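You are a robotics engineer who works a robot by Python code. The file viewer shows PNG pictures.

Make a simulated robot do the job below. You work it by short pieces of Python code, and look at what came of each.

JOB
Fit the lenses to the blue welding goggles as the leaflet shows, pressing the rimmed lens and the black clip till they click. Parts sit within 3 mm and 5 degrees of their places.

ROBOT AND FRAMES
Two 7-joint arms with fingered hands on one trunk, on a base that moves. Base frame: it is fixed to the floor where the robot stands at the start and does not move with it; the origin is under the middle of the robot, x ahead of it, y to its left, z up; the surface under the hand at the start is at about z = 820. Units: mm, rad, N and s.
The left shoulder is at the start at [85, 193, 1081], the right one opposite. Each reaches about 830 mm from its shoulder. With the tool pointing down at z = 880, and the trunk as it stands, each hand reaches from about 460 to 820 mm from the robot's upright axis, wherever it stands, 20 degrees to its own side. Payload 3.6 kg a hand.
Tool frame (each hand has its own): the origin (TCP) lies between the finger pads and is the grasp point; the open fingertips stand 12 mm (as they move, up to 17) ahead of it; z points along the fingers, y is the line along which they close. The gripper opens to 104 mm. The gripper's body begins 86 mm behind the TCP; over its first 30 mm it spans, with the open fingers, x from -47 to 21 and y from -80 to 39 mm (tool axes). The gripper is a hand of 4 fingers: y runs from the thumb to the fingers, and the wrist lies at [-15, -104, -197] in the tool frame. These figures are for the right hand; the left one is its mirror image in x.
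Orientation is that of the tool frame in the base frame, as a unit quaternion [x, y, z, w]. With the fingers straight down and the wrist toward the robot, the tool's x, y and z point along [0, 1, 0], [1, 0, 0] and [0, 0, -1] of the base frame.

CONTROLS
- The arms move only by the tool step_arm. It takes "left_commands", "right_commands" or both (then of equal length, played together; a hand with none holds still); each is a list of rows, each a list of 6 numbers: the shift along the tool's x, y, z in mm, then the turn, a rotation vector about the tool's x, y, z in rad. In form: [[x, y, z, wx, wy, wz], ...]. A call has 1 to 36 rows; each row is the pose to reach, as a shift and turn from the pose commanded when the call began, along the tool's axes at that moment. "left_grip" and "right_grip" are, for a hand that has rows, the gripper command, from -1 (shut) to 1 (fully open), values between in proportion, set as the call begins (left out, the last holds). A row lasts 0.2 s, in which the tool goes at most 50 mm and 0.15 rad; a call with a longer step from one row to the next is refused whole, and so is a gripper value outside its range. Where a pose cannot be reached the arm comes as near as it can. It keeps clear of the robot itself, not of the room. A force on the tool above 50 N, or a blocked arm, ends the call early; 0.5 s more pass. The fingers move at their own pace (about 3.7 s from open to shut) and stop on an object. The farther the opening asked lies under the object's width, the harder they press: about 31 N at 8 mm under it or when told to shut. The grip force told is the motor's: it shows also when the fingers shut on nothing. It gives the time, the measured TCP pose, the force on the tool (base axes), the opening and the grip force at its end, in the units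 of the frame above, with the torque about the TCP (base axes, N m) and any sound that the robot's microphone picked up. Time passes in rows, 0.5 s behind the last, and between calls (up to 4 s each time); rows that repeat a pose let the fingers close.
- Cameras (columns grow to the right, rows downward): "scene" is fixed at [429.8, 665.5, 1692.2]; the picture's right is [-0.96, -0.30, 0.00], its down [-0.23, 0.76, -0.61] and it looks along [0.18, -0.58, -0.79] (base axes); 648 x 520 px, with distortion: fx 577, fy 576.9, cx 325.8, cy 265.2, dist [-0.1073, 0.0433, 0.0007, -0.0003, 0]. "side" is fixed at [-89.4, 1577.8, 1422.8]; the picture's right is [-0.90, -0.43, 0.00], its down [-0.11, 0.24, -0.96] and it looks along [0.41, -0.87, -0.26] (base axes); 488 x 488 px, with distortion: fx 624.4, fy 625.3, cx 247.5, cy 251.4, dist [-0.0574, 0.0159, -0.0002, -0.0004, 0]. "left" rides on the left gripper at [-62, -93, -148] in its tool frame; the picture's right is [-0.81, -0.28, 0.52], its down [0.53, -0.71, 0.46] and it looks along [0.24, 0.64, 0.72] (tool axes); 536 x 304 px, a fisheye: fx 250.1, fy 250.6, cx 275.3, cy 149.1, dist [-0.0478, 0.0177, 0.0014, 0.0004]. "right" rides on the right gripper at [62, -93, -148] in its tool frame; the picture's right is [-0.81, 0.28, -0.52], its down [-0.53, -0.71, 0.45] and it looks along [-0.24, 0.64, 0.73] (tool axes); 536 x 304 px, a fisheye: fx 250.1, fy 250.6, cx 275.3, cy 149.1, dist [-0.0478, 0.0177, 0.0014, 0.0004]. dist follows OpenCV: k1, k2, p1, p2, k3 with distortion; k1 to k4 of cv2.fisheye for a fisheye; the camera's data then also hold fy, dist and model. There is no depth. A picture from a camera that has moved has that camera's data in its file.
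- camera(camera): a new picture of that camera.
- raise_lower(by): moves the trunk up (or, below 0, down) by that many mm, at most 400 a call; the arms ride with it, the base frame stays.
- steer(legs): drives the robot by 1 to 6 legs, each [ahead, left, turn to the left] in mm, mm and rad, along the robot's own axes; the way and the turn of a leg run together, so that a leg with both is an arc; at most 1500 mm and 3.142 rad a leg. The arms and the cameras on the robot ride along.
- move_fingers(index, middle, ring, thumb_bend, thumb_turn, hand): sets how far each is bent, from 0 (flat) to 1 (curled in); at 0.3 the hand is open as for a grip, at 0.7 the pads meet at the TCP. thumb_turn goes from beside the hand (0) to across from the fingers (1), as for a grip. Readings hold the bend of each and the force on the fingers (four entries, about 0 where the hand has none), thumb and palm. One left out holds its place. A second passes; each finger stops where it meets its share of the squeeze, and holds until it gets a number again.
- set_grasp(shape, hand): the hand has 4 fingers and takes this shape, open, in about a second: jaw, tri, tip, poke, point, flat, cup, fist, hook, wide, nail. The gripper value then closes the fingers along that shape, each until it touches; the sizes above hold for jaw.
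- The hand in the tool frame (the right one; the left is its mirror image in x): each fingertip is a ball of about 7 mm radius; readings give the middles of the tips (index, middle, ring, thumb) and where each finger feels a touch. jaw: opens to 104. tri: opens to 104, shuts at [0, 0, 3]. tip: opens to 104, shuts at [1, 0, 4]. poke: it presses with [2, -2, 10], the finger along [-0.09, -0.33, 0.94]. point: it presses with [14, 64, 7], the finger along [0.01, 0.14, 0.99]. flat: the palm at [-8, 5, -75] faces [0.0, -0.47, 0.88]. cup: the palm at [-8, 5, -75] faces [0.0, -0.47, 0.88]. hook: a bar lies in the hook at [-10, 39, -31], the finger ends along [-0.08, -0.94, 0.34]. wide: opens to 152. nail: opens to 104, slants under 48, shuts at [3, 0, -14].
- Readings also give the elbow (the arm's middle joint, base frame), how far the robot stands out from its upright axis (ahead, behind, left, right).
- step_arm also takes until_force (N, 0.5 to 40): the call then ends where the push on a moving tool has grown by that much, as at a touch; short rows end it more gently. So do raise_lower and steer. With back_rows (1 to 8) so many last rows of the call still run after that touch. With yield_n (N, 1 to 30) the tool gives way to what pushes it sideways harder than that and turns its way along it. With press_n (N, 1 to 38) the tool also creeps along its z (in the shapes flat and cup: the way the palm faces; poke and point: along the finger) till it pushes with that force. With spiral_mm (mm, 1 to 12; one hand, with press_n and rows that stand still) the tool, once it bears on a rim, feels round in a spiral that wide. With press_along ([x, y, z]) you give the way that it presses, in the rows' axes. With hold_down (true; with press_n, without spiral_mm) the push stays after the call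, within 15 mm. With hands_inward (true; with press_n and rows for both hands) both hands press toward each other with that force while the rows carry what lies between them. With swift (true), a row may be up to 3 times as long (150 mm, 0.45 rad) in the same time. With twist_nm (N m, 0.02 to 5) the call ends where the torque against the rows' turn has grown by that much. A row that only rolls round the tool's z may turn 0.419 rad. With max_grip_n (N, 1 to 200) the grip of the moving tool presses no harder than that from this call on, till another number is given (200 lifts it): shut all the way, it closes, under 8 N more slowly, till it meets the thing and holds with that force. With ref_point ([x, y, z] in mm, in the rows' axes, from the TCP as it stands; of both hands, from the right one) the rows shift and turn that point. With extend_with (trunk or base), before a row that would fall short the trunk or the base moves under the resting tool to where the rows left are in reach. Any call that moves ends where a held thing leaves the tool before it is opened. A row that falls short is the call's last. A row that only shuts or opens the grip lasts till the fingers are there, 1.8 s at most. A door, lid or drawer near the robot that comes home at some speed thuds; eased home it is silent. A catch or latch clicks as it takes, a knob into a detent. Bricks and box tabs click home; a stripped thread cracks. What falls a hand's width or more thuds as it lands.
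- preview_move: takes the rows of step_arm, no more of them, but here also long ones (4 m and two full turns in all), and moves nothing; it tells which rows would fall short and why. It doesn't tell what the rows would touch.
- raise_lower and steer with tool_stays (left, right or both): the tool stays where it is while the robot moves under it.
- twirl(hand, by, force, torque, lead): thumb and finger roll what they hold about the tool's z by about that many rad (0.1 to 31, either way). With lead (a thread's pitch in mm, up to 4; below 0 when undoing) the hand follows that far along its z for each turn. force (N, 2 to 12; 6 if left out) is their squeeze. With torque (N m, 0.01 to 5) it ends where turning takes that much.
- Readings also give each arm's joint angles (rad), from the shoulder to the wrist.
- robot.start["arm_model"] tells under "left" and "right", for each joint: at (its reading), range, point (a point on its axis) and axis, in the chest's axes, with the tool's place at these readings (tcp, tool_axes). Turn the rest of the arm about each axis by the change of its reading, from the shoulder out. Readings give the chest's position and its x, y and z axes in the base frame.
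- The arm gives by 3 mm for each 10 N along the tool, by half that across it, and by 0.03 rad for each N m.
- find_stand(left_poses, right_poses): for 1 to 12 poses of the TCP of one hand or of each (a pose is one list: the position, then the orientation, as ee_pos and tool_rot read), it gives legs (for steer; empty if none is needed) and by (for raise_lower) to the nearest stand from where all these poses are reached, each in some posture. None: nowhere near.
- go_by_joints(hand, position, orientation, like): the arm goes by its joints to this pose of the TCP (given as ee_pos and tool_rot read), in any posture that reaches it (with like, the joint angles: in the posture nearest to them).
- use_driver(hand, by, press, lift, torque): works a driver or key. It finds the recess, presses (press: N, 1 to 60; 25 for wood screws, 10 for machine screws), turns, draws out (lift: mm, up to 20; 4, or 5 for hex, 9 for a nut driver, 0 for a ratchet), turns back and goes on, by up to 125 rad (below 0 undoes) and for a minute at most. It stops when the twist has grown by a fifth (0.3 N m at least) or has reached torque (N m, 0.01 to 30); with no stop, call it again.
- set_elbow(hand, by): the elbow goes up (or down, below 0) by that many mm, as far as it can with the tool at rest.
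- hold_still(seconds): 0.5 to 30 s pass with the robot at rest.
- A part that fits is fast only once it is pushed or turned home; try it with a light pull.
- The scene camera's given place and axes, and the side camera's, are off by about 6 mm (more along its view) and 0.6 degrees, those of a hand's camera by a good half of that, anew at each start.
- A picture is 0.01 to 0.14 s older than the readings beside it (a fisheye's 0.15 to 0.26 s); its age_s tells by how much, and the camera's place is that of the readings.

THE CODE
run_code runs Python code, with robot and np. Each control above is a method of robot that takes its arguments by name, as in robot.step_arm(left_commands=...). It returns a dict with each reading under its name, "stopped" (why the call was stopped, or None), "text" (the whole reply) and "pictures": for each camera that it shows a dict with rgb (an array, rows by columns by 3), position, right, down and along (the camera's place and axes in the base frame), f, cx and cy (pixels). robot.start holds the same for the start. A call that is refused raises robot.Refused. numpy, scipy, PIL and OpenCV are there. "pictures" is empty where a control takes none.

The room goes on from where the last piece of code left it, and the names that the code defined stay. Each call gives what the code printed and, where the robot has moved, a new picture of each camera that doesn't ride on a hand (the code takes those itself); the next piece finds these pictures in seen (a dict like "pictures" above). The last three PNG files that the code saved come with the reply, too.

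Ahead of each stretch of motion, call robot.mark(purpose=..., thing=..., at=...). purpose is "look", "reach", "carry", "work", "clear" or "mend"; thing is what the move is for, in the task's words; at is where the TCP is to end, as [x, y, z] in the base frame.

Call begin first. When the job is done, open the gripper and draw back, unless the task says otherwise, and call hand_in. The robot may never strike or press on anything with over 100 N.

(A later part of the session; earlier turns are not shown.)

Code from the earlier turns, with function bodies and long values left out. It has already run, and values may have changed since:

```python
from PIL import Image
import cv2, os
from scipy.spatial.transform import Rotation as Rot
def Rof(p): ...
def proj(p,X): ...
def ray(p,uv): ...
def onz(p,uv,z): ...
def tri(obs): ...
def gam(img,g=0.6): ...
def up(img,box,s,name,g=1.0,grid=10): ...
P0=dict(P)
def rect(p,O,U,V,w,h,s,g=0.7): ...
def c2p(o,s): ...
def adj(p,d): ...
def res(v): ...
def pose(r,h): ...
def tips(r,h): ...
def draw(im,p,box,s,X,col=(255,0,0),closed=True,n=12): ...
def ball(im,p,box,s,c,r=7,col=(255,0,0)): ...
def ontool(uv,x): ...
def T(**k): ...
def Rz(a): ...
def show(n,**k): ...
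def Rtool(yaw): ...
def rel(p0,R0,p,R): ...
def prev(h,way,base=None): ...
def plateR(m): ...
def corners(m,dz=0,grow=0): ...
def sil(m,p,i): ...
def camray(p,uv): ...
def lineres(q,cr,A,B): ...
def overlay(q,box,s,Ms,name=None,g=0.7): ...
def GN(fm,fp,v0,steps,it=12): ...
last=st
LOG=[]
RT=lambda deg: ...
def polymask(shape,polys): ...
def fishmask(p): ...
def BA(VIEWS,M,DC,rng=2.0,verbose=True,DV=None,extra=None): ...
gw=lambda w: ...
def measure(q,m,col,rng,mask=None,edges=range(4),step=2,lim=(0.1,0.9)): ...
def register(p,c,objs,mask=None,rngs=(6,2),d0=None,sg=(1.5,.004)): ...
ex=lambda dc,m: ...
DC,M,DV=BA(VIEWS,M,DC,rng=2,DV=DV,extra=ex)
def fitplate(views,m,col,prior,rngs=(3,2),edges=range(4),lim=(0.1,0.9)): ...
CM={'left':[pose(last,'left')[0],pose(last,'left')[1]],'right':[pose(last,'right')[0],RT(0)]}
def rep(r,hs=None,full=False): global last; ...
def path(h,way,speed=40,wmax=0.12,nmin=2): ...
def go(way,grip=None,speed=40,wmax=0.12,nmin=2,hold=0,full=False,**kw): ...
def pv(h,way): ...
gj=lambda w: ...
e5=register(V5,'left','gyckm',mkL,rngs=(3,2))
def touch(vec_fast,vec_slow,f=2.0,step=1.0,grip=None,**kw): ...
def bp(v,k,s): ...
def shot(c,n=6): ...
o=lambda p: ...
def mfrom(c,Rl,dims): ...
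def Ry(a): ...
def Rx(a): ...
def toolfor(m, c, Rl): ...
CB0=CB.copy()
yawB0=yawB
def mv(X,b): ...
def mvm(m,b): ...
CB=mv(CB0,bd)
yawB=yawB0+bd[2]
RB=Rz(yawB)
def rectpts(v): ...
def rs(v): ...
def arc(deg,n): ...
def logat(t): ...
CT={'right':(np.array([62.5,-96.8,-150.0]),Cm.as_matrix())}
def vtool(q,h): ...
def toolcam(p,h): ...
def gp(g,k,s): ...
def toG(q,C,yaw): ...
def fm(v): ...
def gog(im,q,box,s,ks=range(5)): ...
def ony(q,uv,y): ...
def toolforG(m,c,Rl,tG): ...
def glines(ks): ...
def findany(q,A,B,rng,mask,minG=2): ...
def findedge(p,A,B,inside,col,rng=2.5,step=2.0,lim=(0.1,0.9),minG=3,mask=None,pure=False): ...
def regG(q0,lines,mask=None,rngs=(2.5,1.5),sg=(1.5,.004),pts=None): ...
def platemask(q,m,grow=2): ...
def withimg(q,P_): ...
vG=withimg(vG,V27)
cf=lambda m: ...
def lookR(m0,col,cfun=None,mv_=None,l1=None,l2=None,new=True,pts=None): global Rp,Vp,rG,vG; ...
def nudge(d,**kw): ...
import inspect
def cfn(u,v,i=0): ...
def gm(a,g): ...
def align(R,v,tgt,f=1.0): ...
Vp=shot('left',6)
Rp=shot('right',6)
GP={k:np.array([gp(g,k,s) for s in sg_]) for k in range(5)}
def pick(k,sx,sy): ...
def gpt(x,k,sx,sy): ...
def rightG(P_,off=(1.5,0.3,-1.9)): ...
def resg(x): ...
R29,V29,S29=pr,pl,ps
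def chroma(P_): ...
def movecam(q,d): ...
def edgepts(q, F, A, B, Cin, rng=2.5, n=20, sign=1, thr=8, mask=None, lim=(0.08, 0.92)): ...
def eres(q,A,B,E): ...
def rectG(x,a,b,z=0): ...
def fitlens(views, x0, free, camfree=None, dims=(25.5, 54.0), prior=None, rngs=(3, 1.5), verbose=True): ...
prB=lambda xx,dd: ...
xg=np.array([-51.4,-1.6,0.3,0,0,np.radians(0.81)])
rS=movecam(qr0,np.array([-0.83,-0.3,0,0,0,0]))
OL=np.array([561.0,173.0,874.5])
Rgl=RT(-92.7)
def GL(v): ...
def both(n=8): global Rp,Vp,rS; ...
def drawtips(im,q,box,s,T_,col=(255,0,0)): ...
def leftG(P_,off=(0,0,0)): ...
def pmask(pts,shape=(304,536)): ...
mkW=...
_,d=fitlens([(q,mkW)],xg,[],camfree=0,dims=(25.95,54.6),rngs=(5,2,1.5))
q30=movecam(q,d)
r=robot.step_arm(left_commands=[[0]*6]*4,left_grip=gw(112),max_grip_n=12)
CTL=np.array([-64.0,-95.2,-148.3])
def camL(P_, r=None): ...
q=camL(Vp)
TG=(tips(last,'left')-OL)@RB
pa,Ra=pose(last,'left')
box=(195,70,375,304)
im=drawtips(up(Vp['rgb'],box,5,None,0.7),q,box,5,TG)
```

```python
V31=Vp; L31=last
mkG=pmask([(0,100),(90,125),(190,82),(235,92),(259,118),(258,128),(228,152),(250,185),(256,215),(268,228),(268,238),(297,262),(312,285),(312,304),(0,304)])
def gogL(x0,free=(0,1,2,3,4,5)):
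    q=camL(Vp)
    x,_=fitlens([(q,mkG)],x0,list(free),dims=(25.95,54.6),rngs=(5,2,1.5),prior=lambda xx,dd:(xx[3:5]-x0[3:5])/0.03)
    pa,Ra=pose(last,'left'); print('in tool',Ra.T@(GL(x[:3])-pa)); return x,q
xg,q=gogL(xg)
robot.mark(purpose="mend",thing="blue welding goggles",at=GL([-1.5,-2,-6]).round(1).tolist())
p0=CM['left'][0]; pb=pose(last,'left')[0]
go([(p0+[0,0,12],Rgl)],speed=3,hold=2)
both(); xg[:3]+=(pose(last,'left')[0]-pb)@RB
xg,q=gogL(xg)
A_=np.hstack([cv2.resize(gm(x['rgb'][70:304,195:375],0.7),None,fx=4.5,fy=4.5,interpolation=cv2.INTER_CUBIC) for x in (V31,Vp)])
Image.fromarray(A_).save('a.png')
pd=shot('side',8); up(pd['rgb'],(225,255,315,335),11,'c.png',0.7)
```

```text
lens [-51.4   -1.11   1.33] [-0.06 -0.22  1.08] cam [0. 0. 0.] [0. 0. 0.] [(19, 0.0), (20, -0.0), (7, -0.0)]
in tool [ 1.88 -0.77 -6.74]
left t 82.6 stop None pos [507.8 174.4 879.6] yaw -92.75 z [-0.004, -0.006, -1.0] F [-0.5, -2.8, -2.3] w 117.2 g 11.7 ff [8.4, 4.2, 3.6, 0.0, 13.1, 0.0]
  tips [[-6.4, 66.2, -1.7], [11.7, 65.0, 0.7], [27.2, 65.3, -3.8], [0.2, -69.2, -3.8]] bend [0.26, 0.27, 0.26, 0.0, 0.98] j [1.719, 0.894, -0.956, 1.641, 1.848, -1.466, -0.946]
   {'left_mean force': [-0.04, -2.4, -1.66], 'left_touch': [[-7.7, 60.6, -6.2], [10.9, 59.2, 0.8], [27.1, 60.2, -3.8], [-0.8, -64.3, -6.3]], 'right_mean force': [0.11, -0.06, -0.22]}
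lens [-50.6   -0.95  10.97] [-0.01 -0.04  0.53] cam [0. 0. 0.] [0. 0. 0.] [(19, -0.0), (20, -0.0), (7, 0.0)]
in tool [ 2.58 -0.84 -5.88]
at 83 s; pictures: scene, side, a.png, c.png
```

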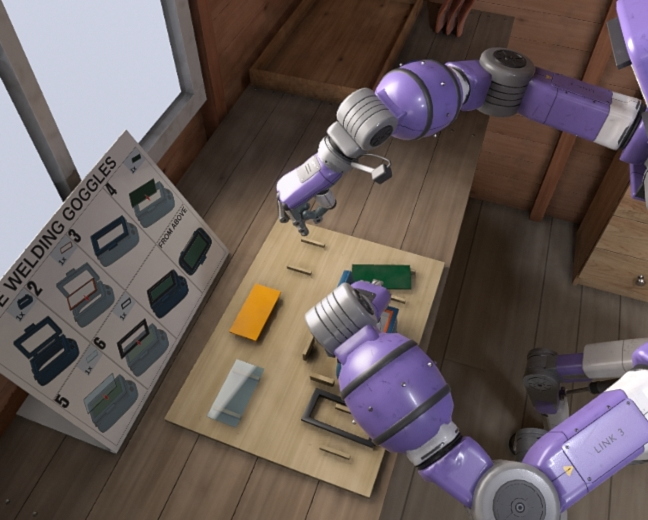

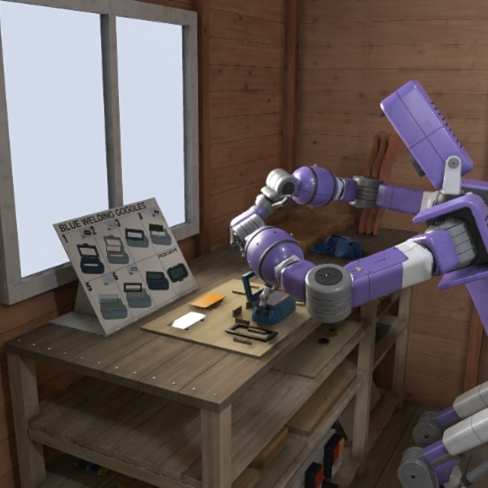

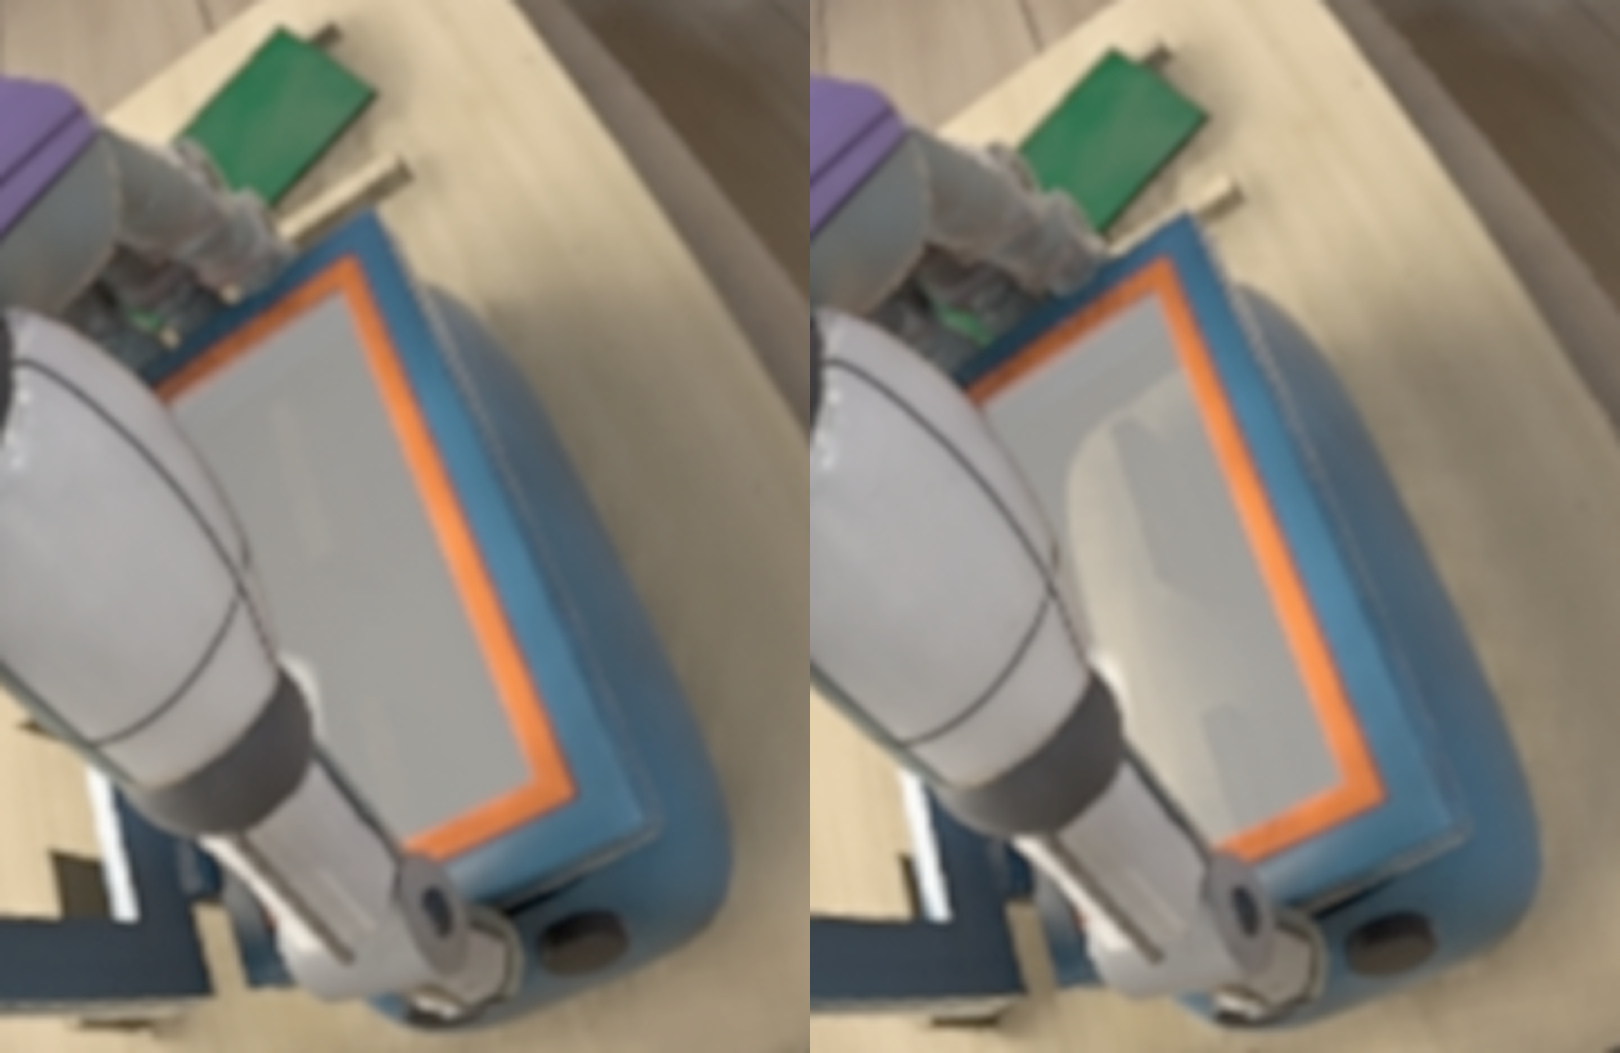

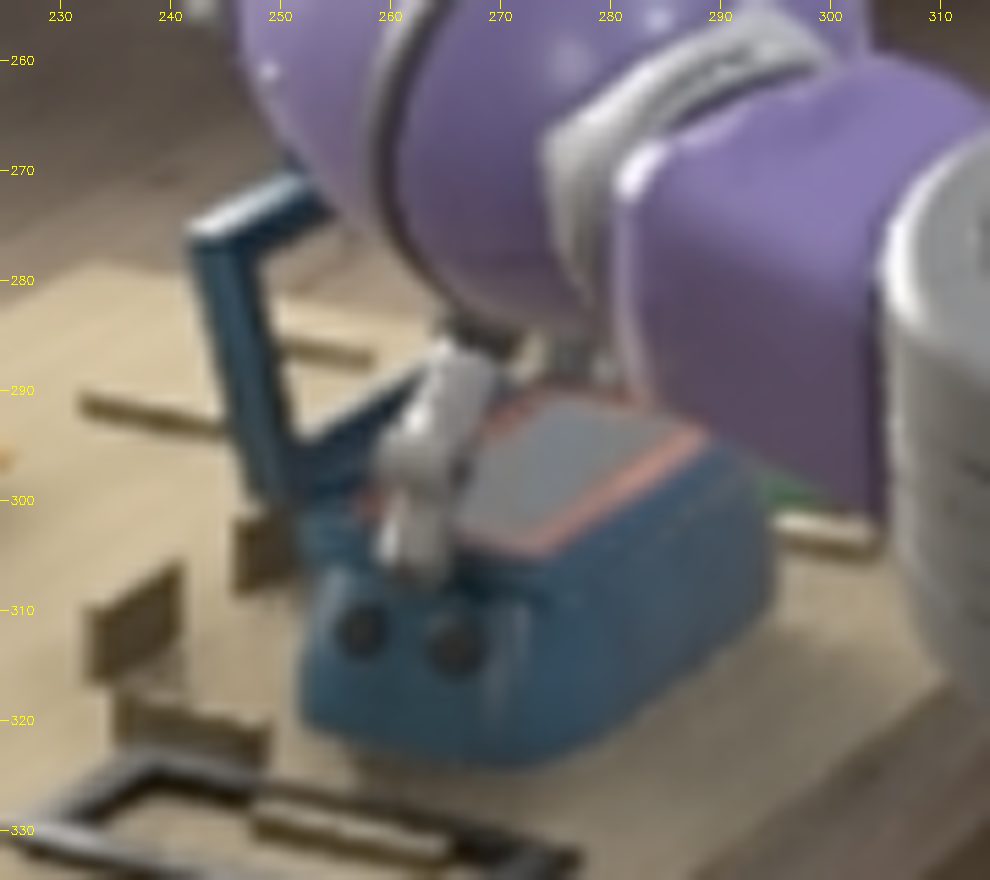

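```python
V32=Vp
p0=CM['left'][0]; pb=pose(last,'left')[0]; Rg2=RT(-93.2)
go([(p0+RB@[0,-0.8,7],Rgl),(p0+RB@[0.5,-0.8,17],Rgl),(p0+RB@[25,0,21],Rg2),(p0+RB@[50.5,0.5,15],Rg2)],speed=7,hold=2,until_force=6)
both(); xg[:3]+=(pose(last,'left')[0]-pb)@RB
xg,q=gogL(xg)
BLKS=[np.array([[sx*38,sy*15,-25.5],[sx*44,sy*15,-25.5],[sx*44,sy*54,-25.5],[sx*38,sy*54,-25.5]]) for sx in(1,-1) for sy in(1,-1)]+[np.array([[19.5,sy*76.3,-34],[19.5,sy*83.3,-34],[-19.5,sy*83.3,-34],[-19.5,sy*76.3,-34]]) for sy in(1,-1)]
def showg(q,box,s,name,x=None):
    x=xg if x is None else x
    im=up(q['rgb'],box,s,None,0.7)
    for a,b,z in((25.5,54,0),(32.7,62,-0.3),(36.5,75,-46)): draw(im,q,box,s,rectG(x,a,b,z),(0,255,0))
    for k in(3,): draw(im,q,box,s,Rot.from_rotvec(x[3:6]).apply(GP[k]-[0,0,0.3])+x[:3],(0,255,255))
    for B_ in BLKS: draw(im,q,box,s,B_,(255,0,0))
    Image.fromarray(im).save(name)
showg(q,(160,90,385,304),5,'a.png'); showg(rS,(50,40,240,280),5,'b.png')
```

```text
left t 86.4 stop None pos [559.2 173.1 895.8] yaw -93.21 z [-0.002, -0.004, -1.0] F [0.3, 0.6, -1.4] w 119.1 g 11.9 ff [7.7, 4.3, 5.3, 0.0, 17.0, 0.0]
  tips [[-6.3, 65.9, -0.6], [11.7, 65.0, 0.7], [27.0, 65.2, -3.0], [1.4, -69.1, -4.0]] bend [0.27, 0.27, 0.27, 0.0, 0.98] j [1.817, 0.738, -0.962, 1.367, 1.815, -1.562, -1.038]
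   {'left_mean force': [0.03, 0.15, -1.63], 'left_touch': [[-6.6, 61.0, -5.5], [10.7, 59.9, -0.1], [26.6, 60.5, -3.9], [0.4, -63.7, -7.4]], 'right_mean force': [0.15, 0.04, 0.2]}
lens [ 0.52  0.73 26.21] [0.02 0.11 0.45] cam [0. 0. 0.] [0. 0. 0.] [(19, -0.0), (20, -0.0), (7, -0.0)]
in tool [ 2.32 -0.71 -4.92]
at 86 s; pictures: scene, side, a.png, b.png
```

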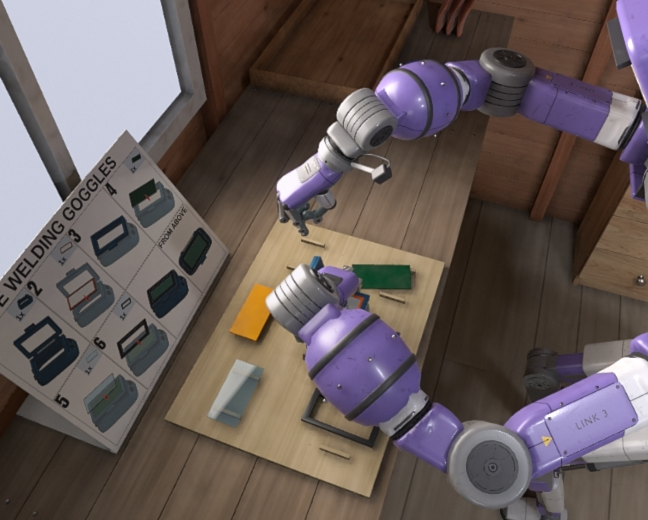

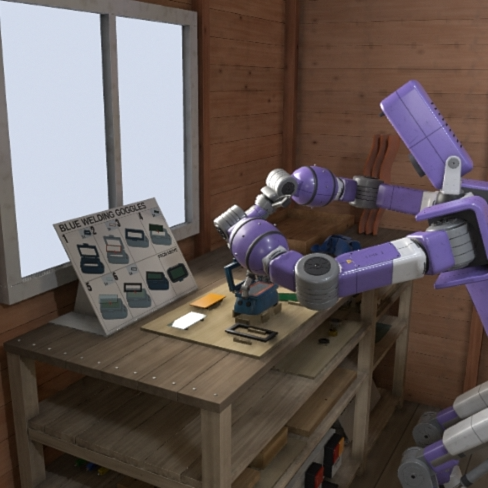

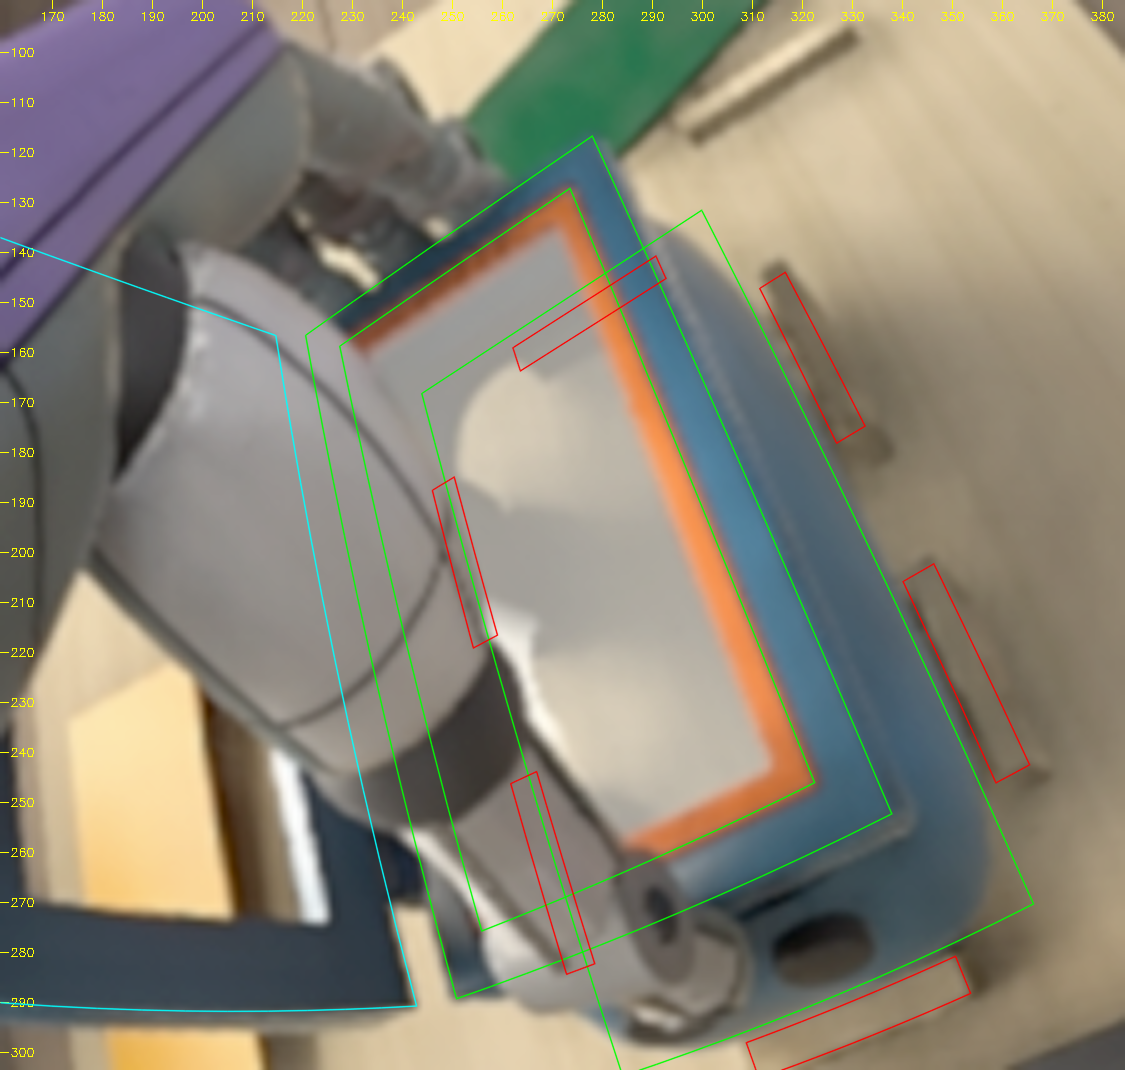

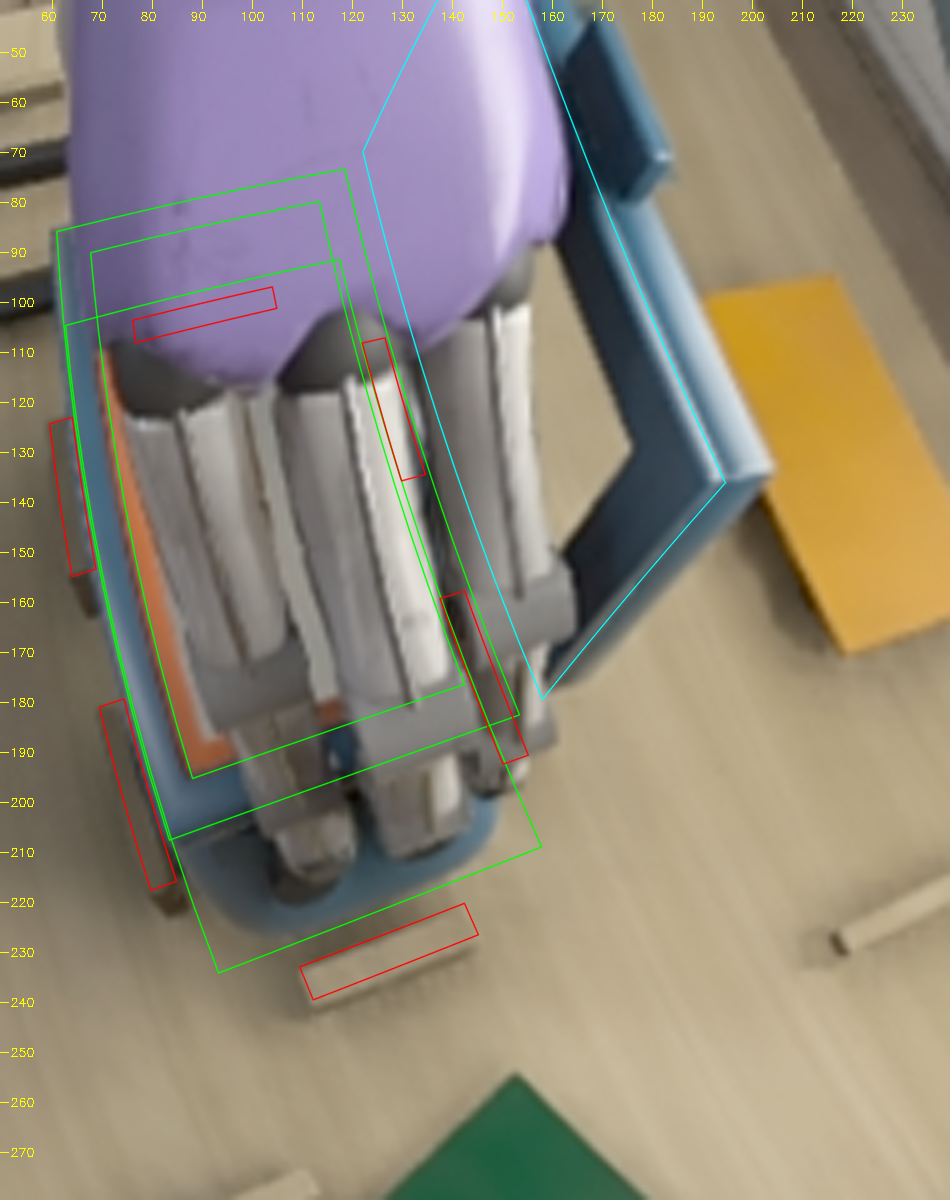

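```python
V33=Vp
p0=CM['left'][0]; pb=pose(last,'left')[0]; Rg2=RT(-93.55)
go([(p0+RB@[-0.1,-2.0,-2],Rg2),(p0+RB@[-0.1,-2.0,-8],Rg2),(p0+RB@[-0.1,-2.0,-28],Rg2)],speed=3.5,hold=1,until_force=3.5)
both(); xg[:3]+=(pose(last,'left')[0]-pb)@RB
xg,q=gogL(xg)
showg(q,(160,90,385,304),5,'a.png'); showg(rS,(50,40,240,280),5,'b.png')
```

```text
left t 89.2 stop stopped in row 11 (left hand): the force on the tool changed by as much as was asked; the commanded pose now lies on the row's line, as far along as the tool got pos [557.7 170.2 869.1] yaw -93.67 z [-0.002, -0.01, -1.0] F [0.9, -0.1, 0.8] w 116.2 g 11.3 ff [6.7, 3.3, 5.1, 0.1, 14.6, 0.0]
  tips [[-6.6, 64.7, -0.4], [10.8, 64.1, 1.1], [26.6, 63.1, -1.4], [-0.1, -70.3, -4.0]] bend [0.26, 0.27, 0.27, 0.0, 0.97] j [1.785, 0.745, -0.997, 1.368, 1.819, -1.51, -1.077]
   {'left_touch': [[-5.8, 58.5, -6.1], [11.1, 59.0, 1.9], [26.8, 57.7, -2.7], [0.0, -65.3, -7.2]], 'stopped in row 11 (left hand)': "the force on the tool changed by as much as was asked; the commanded pose now lies on the row's line, as far along as the tool got"}
lens [-0.9  -0.68 -0.23] [-0.06 -0.19  0.37] cam [0. 0. 0.] [0. 0. 0.] [(19, -0.0), (20, -0.0), (7, -0.0)]
in tool [ 2.2  -2.28 -5.2 ]
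at 89 s; pictures: scene, side, a.png, b.png
```

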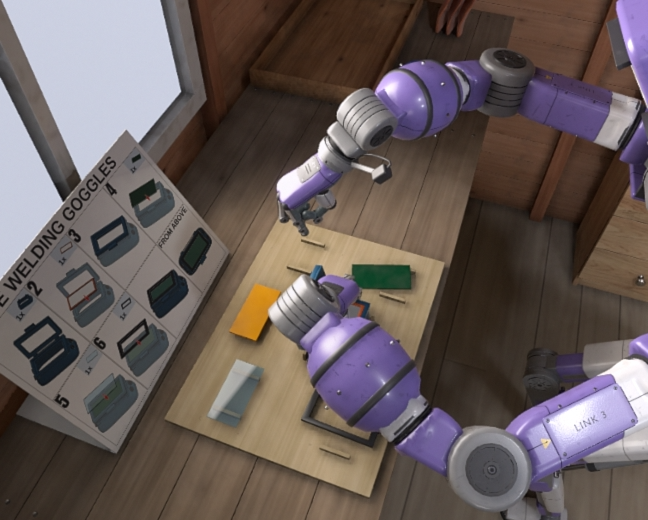

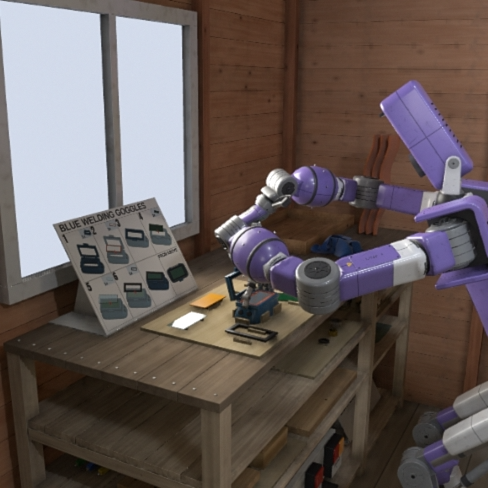

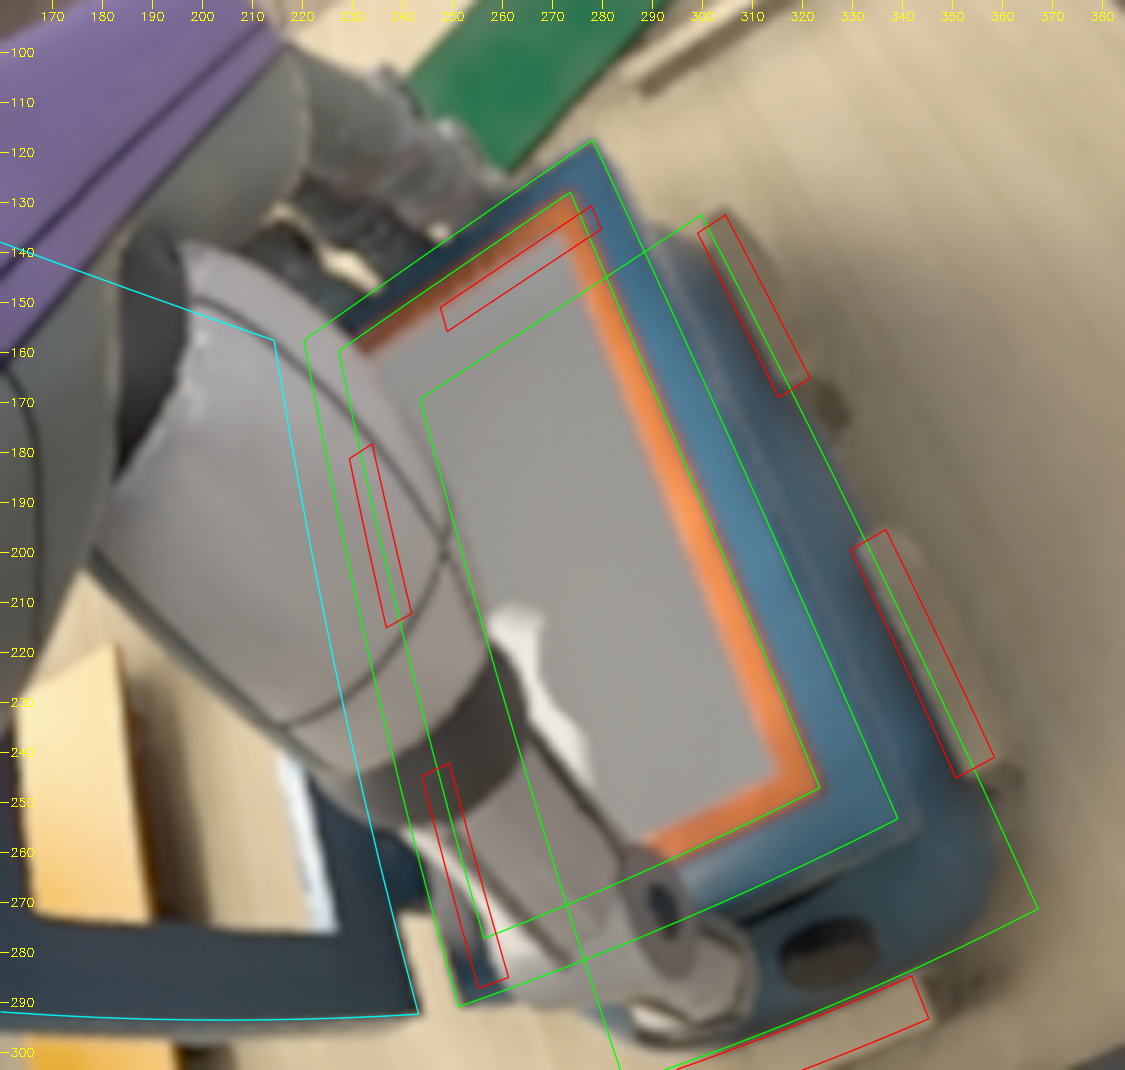

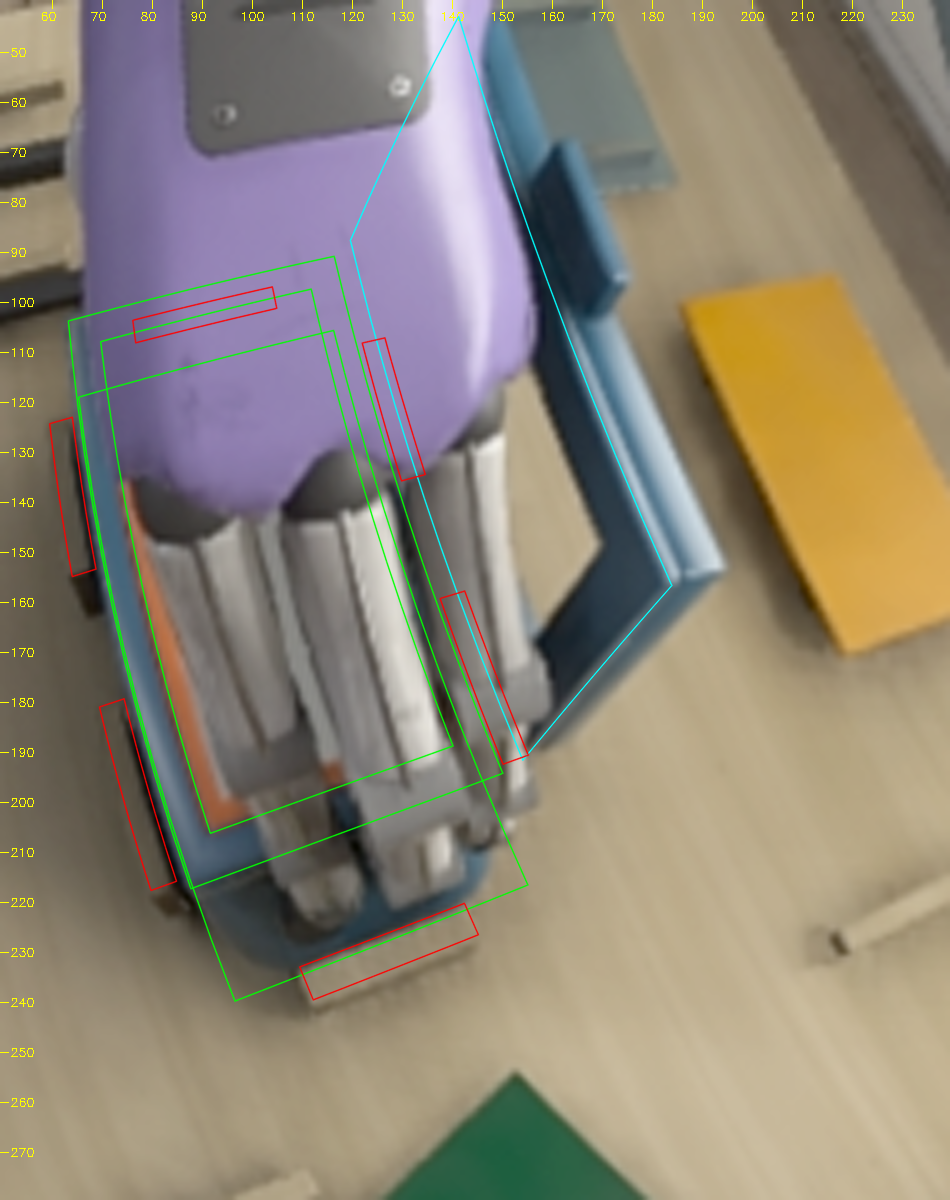

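```python
print(CB0,np.degrees(yawB0),CB,np.degrees(yawB),CM['left'][0])
R34=Rp; S34=shot('scene',8)
dB=CB0-CB; dB[2]=-0.3
p0=CM['left'][0]; pb=pose(last,'left')[0]; Rg3=RT(-93.55+1.4)
pv('left',[(p0+[0,-40,100],Rg3),(np.array([526,-20,900.]),RT(-74)),(np.array([526,-20,824.]),RT(-74))])
robot.mark(purpose="mend",thing="board under the goggles",at=(p0+dB).round(1).tolist())
go([(p0+dB*0.25,RT(-93.55+0.35))],speed=2,hold=2,until_force=9)
both(); xg[:3]+=(pose(last,'left')[0]-pb)@RB
xg,q=gogL(xg)
showg(q,(160,90,385,304),5,'a.png'); showg(rS,(50,40,240,280),5,'b.png')
```

```text
[563.44 129.49 873.22] -2.066035226950831 [561.32 172.89 873.22] -3.506928897785175 [557.7 170.2 869.1]
left hand would fall short: row 2 (row 2: the arm would meet the other arm; short by 34.0 mm and 0.07 rad; another posture of the arm reaches the last pose; with extend_with the robot looks for a place from which the rows are in reach)
left fingertips at the last pose, as now bent (base frame): [[538.0, -84.0, 824.0], [554.0, -78.0, 822.0], [569.0, -73.0, 824.0], [507.0, 48.0, 828.0]]
left t 91.4 stop None pos [559.1 161.7 870.6] yaw -93.55 z [0.004, 0.002, -1.0] F [0.1, 5.0, 2.5] w 116.1 g 12.5 ff [5.8, 2.5, 4.6, 0.0, 17.4, 0.0]
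  tips [[-6.6, 64.7, -0.4], [10.8, 64.1, 1.1], [26.6, 63.1, -1.4], [-0.4, -71.1, -4.0]] bend [0.26, 0.27, 0.27, 0.0, 0.97] j [1.792, 0.73, -1.002, 1.379, 1.799, -1.504, -1.052]
   {'left_mean force': [-0.32, 4.83, 2.75], 'left_touch': [[-6.5, 58.9, -6.0], [10.8, 59.7, 0.6], [27.2, 59.0, -2.3], [-0.5, -65.4, -7.0]], 'right_mean force': [0.09, -0.1, -0.12]}
lens [ 1.08 -9.41  0.31] [-0.02 -0.06 -0.12] cam [0. 0. 0.] [0. 0. 0.] [(19, 0.0), (20, -0.0), (7, -0.0)]
in tool [ 2.3  -1.99 -4.19]
at 91 s; pictures: scene, side, a.png, b.png
```

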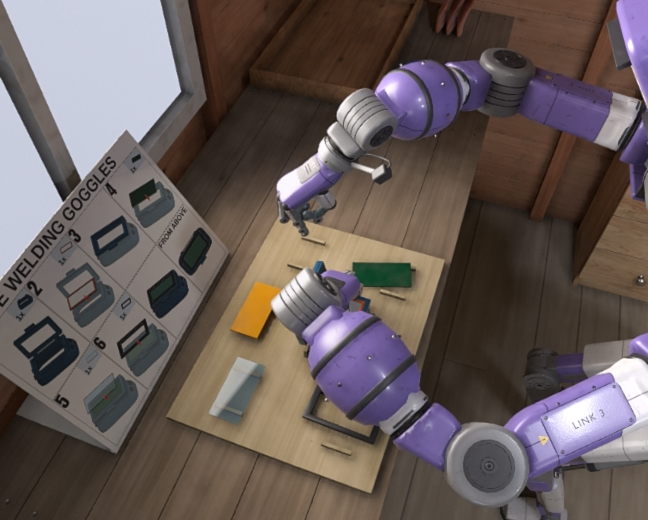

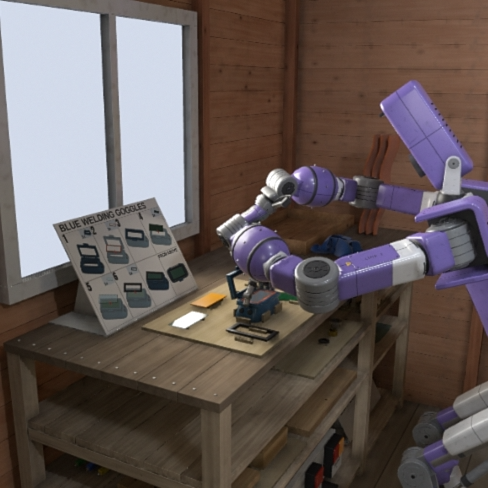

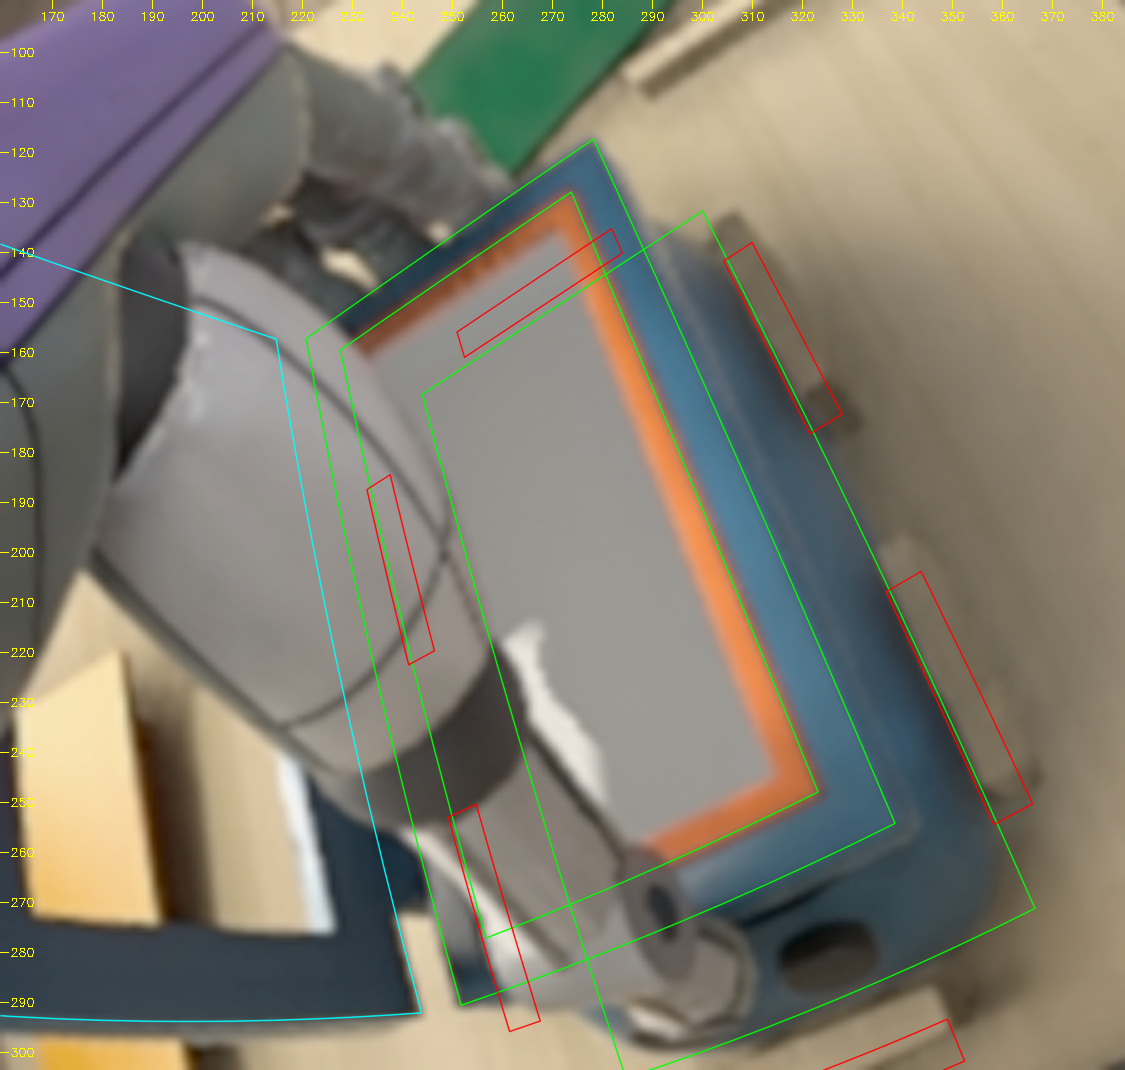

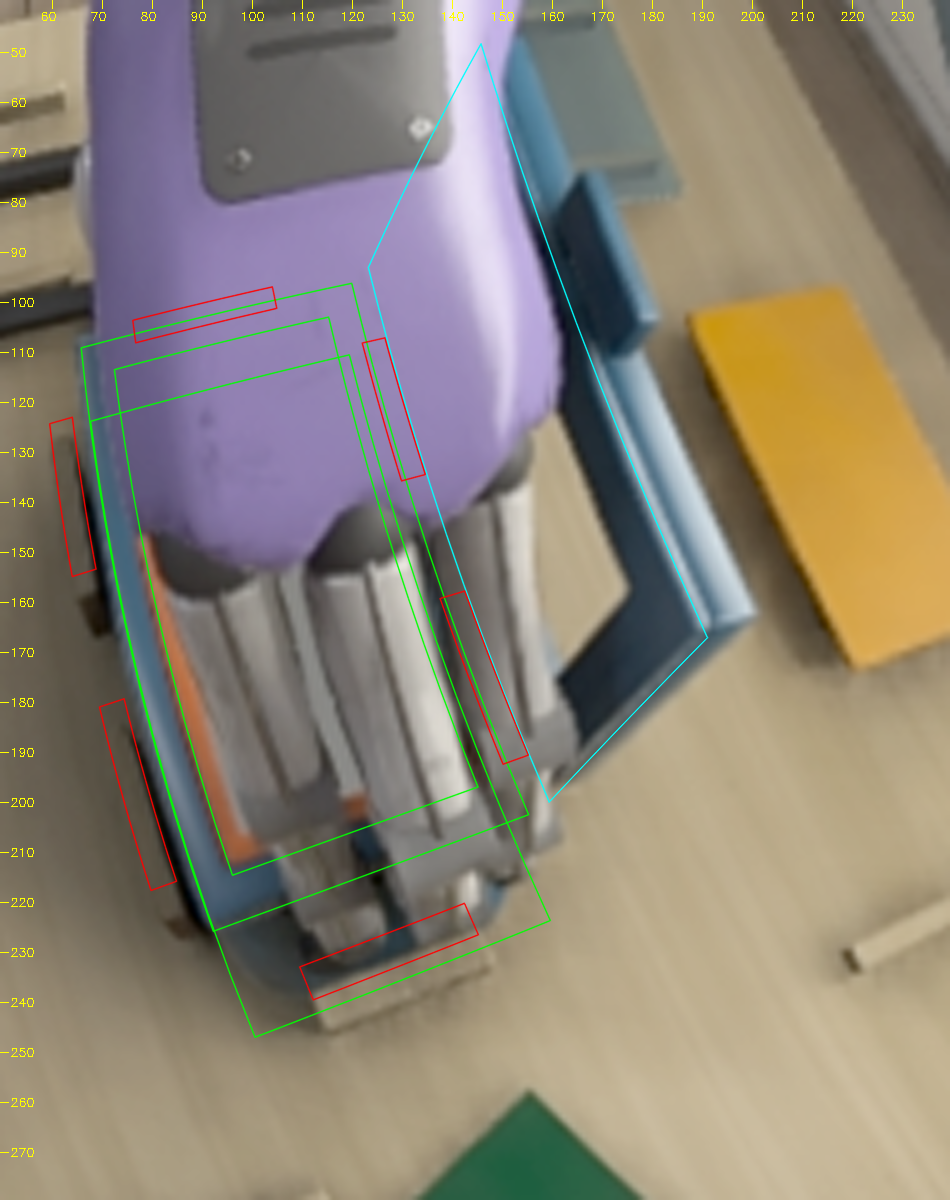

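```python
pb=pose(last,'left')[0]
go([(p0+dB+[0,-3,-0.8],Rg3)],speed=4,hold=1,until_force=9)
both(); xg[:3]+=(pose(last,'left')[0]-pb)@RB
xg,q=gogL(xg)
S35=shot('scene',8)
s0=P0['scene']['rgb'].astype(float).mean(2); s1=S35['rgb'].astype(float).mean(2)
Image.fromarray(np.dstack([s0,s1,s1]).astype(np.uint8)[180:500,150:470]).resize((1120,1120),Image.BICUBIC).save('a.png')
```

```text
left t 94.0 stop None pos [561.  126.6 869.7] yaw -92.52 z [0.002, 0.002, -1.0] F [-1.0, 5.6, 4.2] w 116.8 g 11.9 ff [6.0, 3.3, 4.6, 0.1, 19.1, 0.1]
  tips [[-5.3, 65.9, -0.5], [10.8, 64.1, 1.1], [28.0, 63.5, -1.1], [-0.6, -70.3, -3.5]] bend [0.26, 0.27, 0.27, 0.0, 0.97] j [1.794, 0.668, -1.012, 1.4, 1.758, -1.464, -0.963]
   {'left_touch': [[-6.9, 58.4, -5.8], [10.9, 59.2, 2.1], [26.4, 59.1, -3.5], [-0.5, -65.0, -6.6]]}
lens [  5.87 -44.42   0.01] [-0.05 -0.03  1.75] cam [0. 0. 0.] [0. 0. 0.] [(19, -0.0), (20, 0.0), (8, 0.0)]
in tool [ 3.07 -1.85 -4.8 ]
at 94 s; pictures: scene, side, a.png
```

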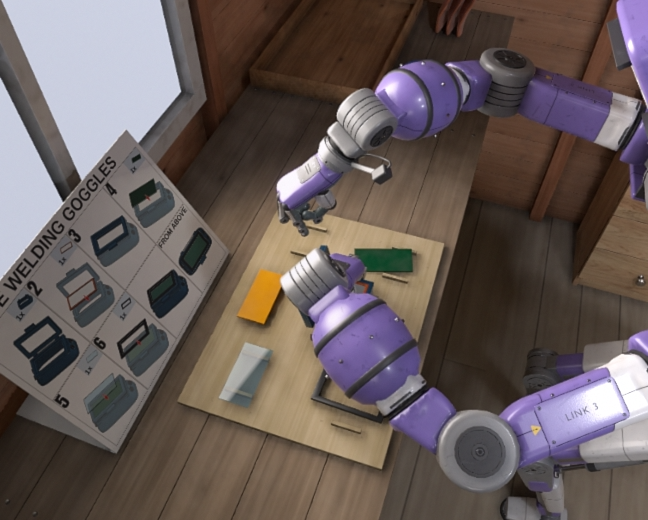

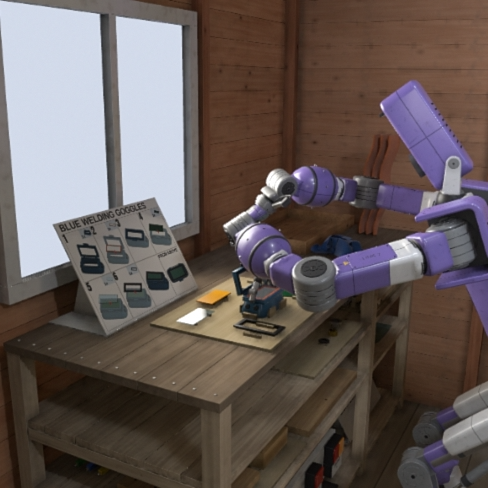

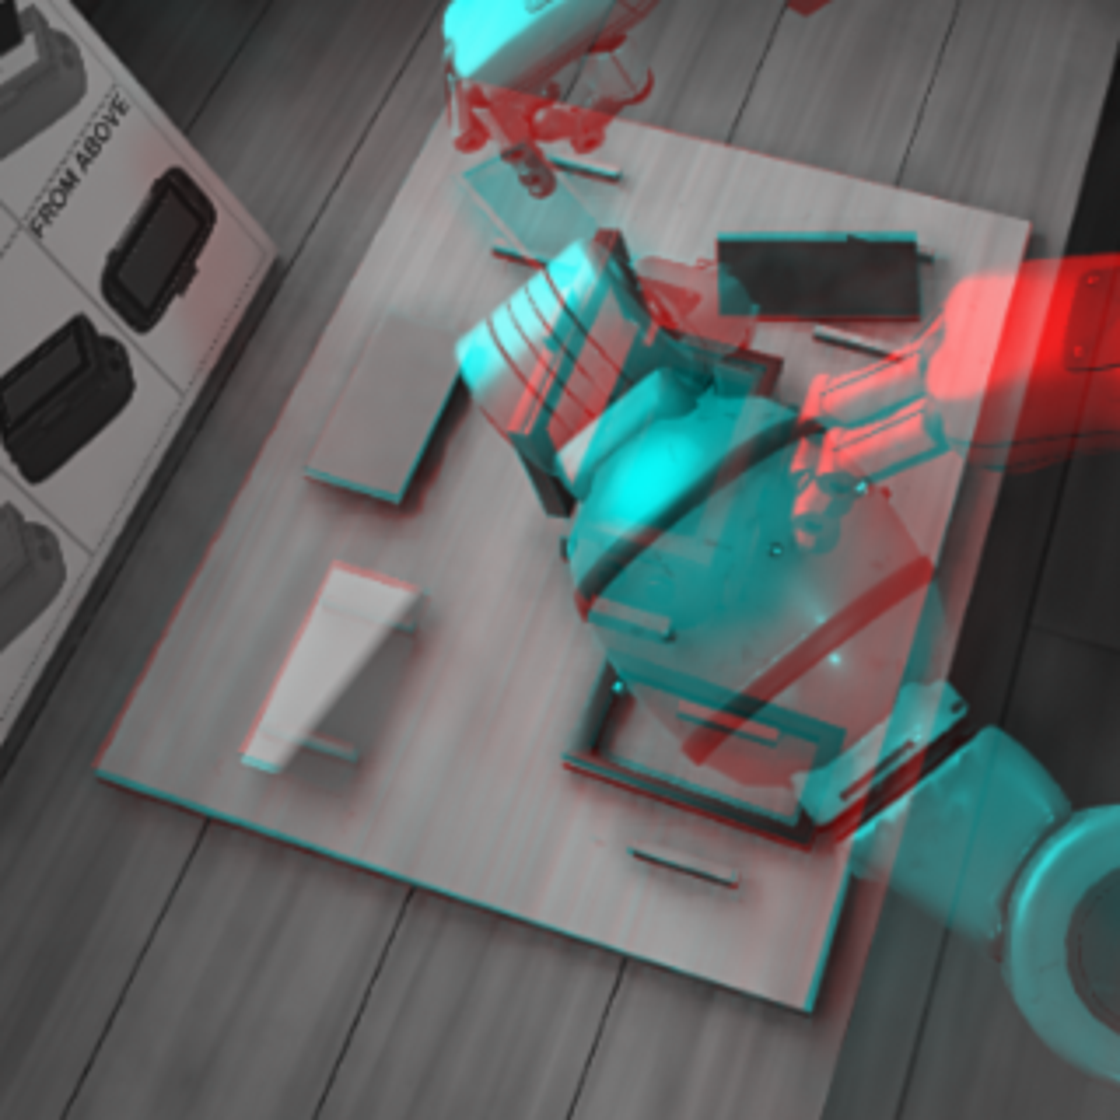

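```python
pkL=np.array([667,250,945.]); RkL=RT(-42)
robot.mark(purpose="clear",thing="blue welding goggles",at=pkL.tolist())
pc=pose(last,'left')[0]
go([(pc+[0,0,0.5],Rg3)],grip=gw(138),speed=3,hold=1)
go([(pc+[-2,0,25],Rg3),(pc+[-4,4,75],Rg3),(pc+[15,45,112],RT(-82)),(np.array([625,225,975.]),RT(-58)),(pkL,RkL)],speed=32,hold=1)
both(); S36=shot('scene',8); R36,V36=Rp,Vp
up(Rp['rgb'],(50,60,250,290),5,'a.png',0.7); up(Vp['rgb'],(320,10,520,240),5,'b.png',0.7)
```

```text
left t 95.2 stop None pos [561.3 126.7 869.8] yaw -92.52 z [0.0, 0.006, -1.0] F [0.1, -0.2, 0.3] w 140.3 g 0.1 ff [0.0, 0.0, 0.0, 0.1, 0.0, 0.0]
  tips [[-5.4, 75.6, -8.5], [11.4, 76.5, -7.1], [27.7, 76.4, -9.9], [0.9, -77.8, -9.6]] bend [0.2, 0.2, 0.19, 0.0, 1.0] j [1.798, 0.665, -1.014, 1.396, 1.758, -1.47, -0.967]
left t 98.0 stop None pos [667.7 249.2 945.4] yaw -41.95 z [-0.002, 0.01, -1.0] F [-0.5, -1.7, 0.1] w 138.4 g 0.1 ff [0.0, 0.0, 0.0, 0.1, 0.0, 0.1]
  tips [[-6.1, 76.1, -9.7], [11.4, 76.5, -7.1], [27.7, 76.8, -10.7], [0.0, -76.7, -8.4]] bend [0.2, 0.2, 0.18, 0.0, 1.0] j [1.991, 0.745, -1.021, 1.14, 1.515, -1.319, -0.415]
at 98 s; pictures: scene, side, a.png, b.png
```

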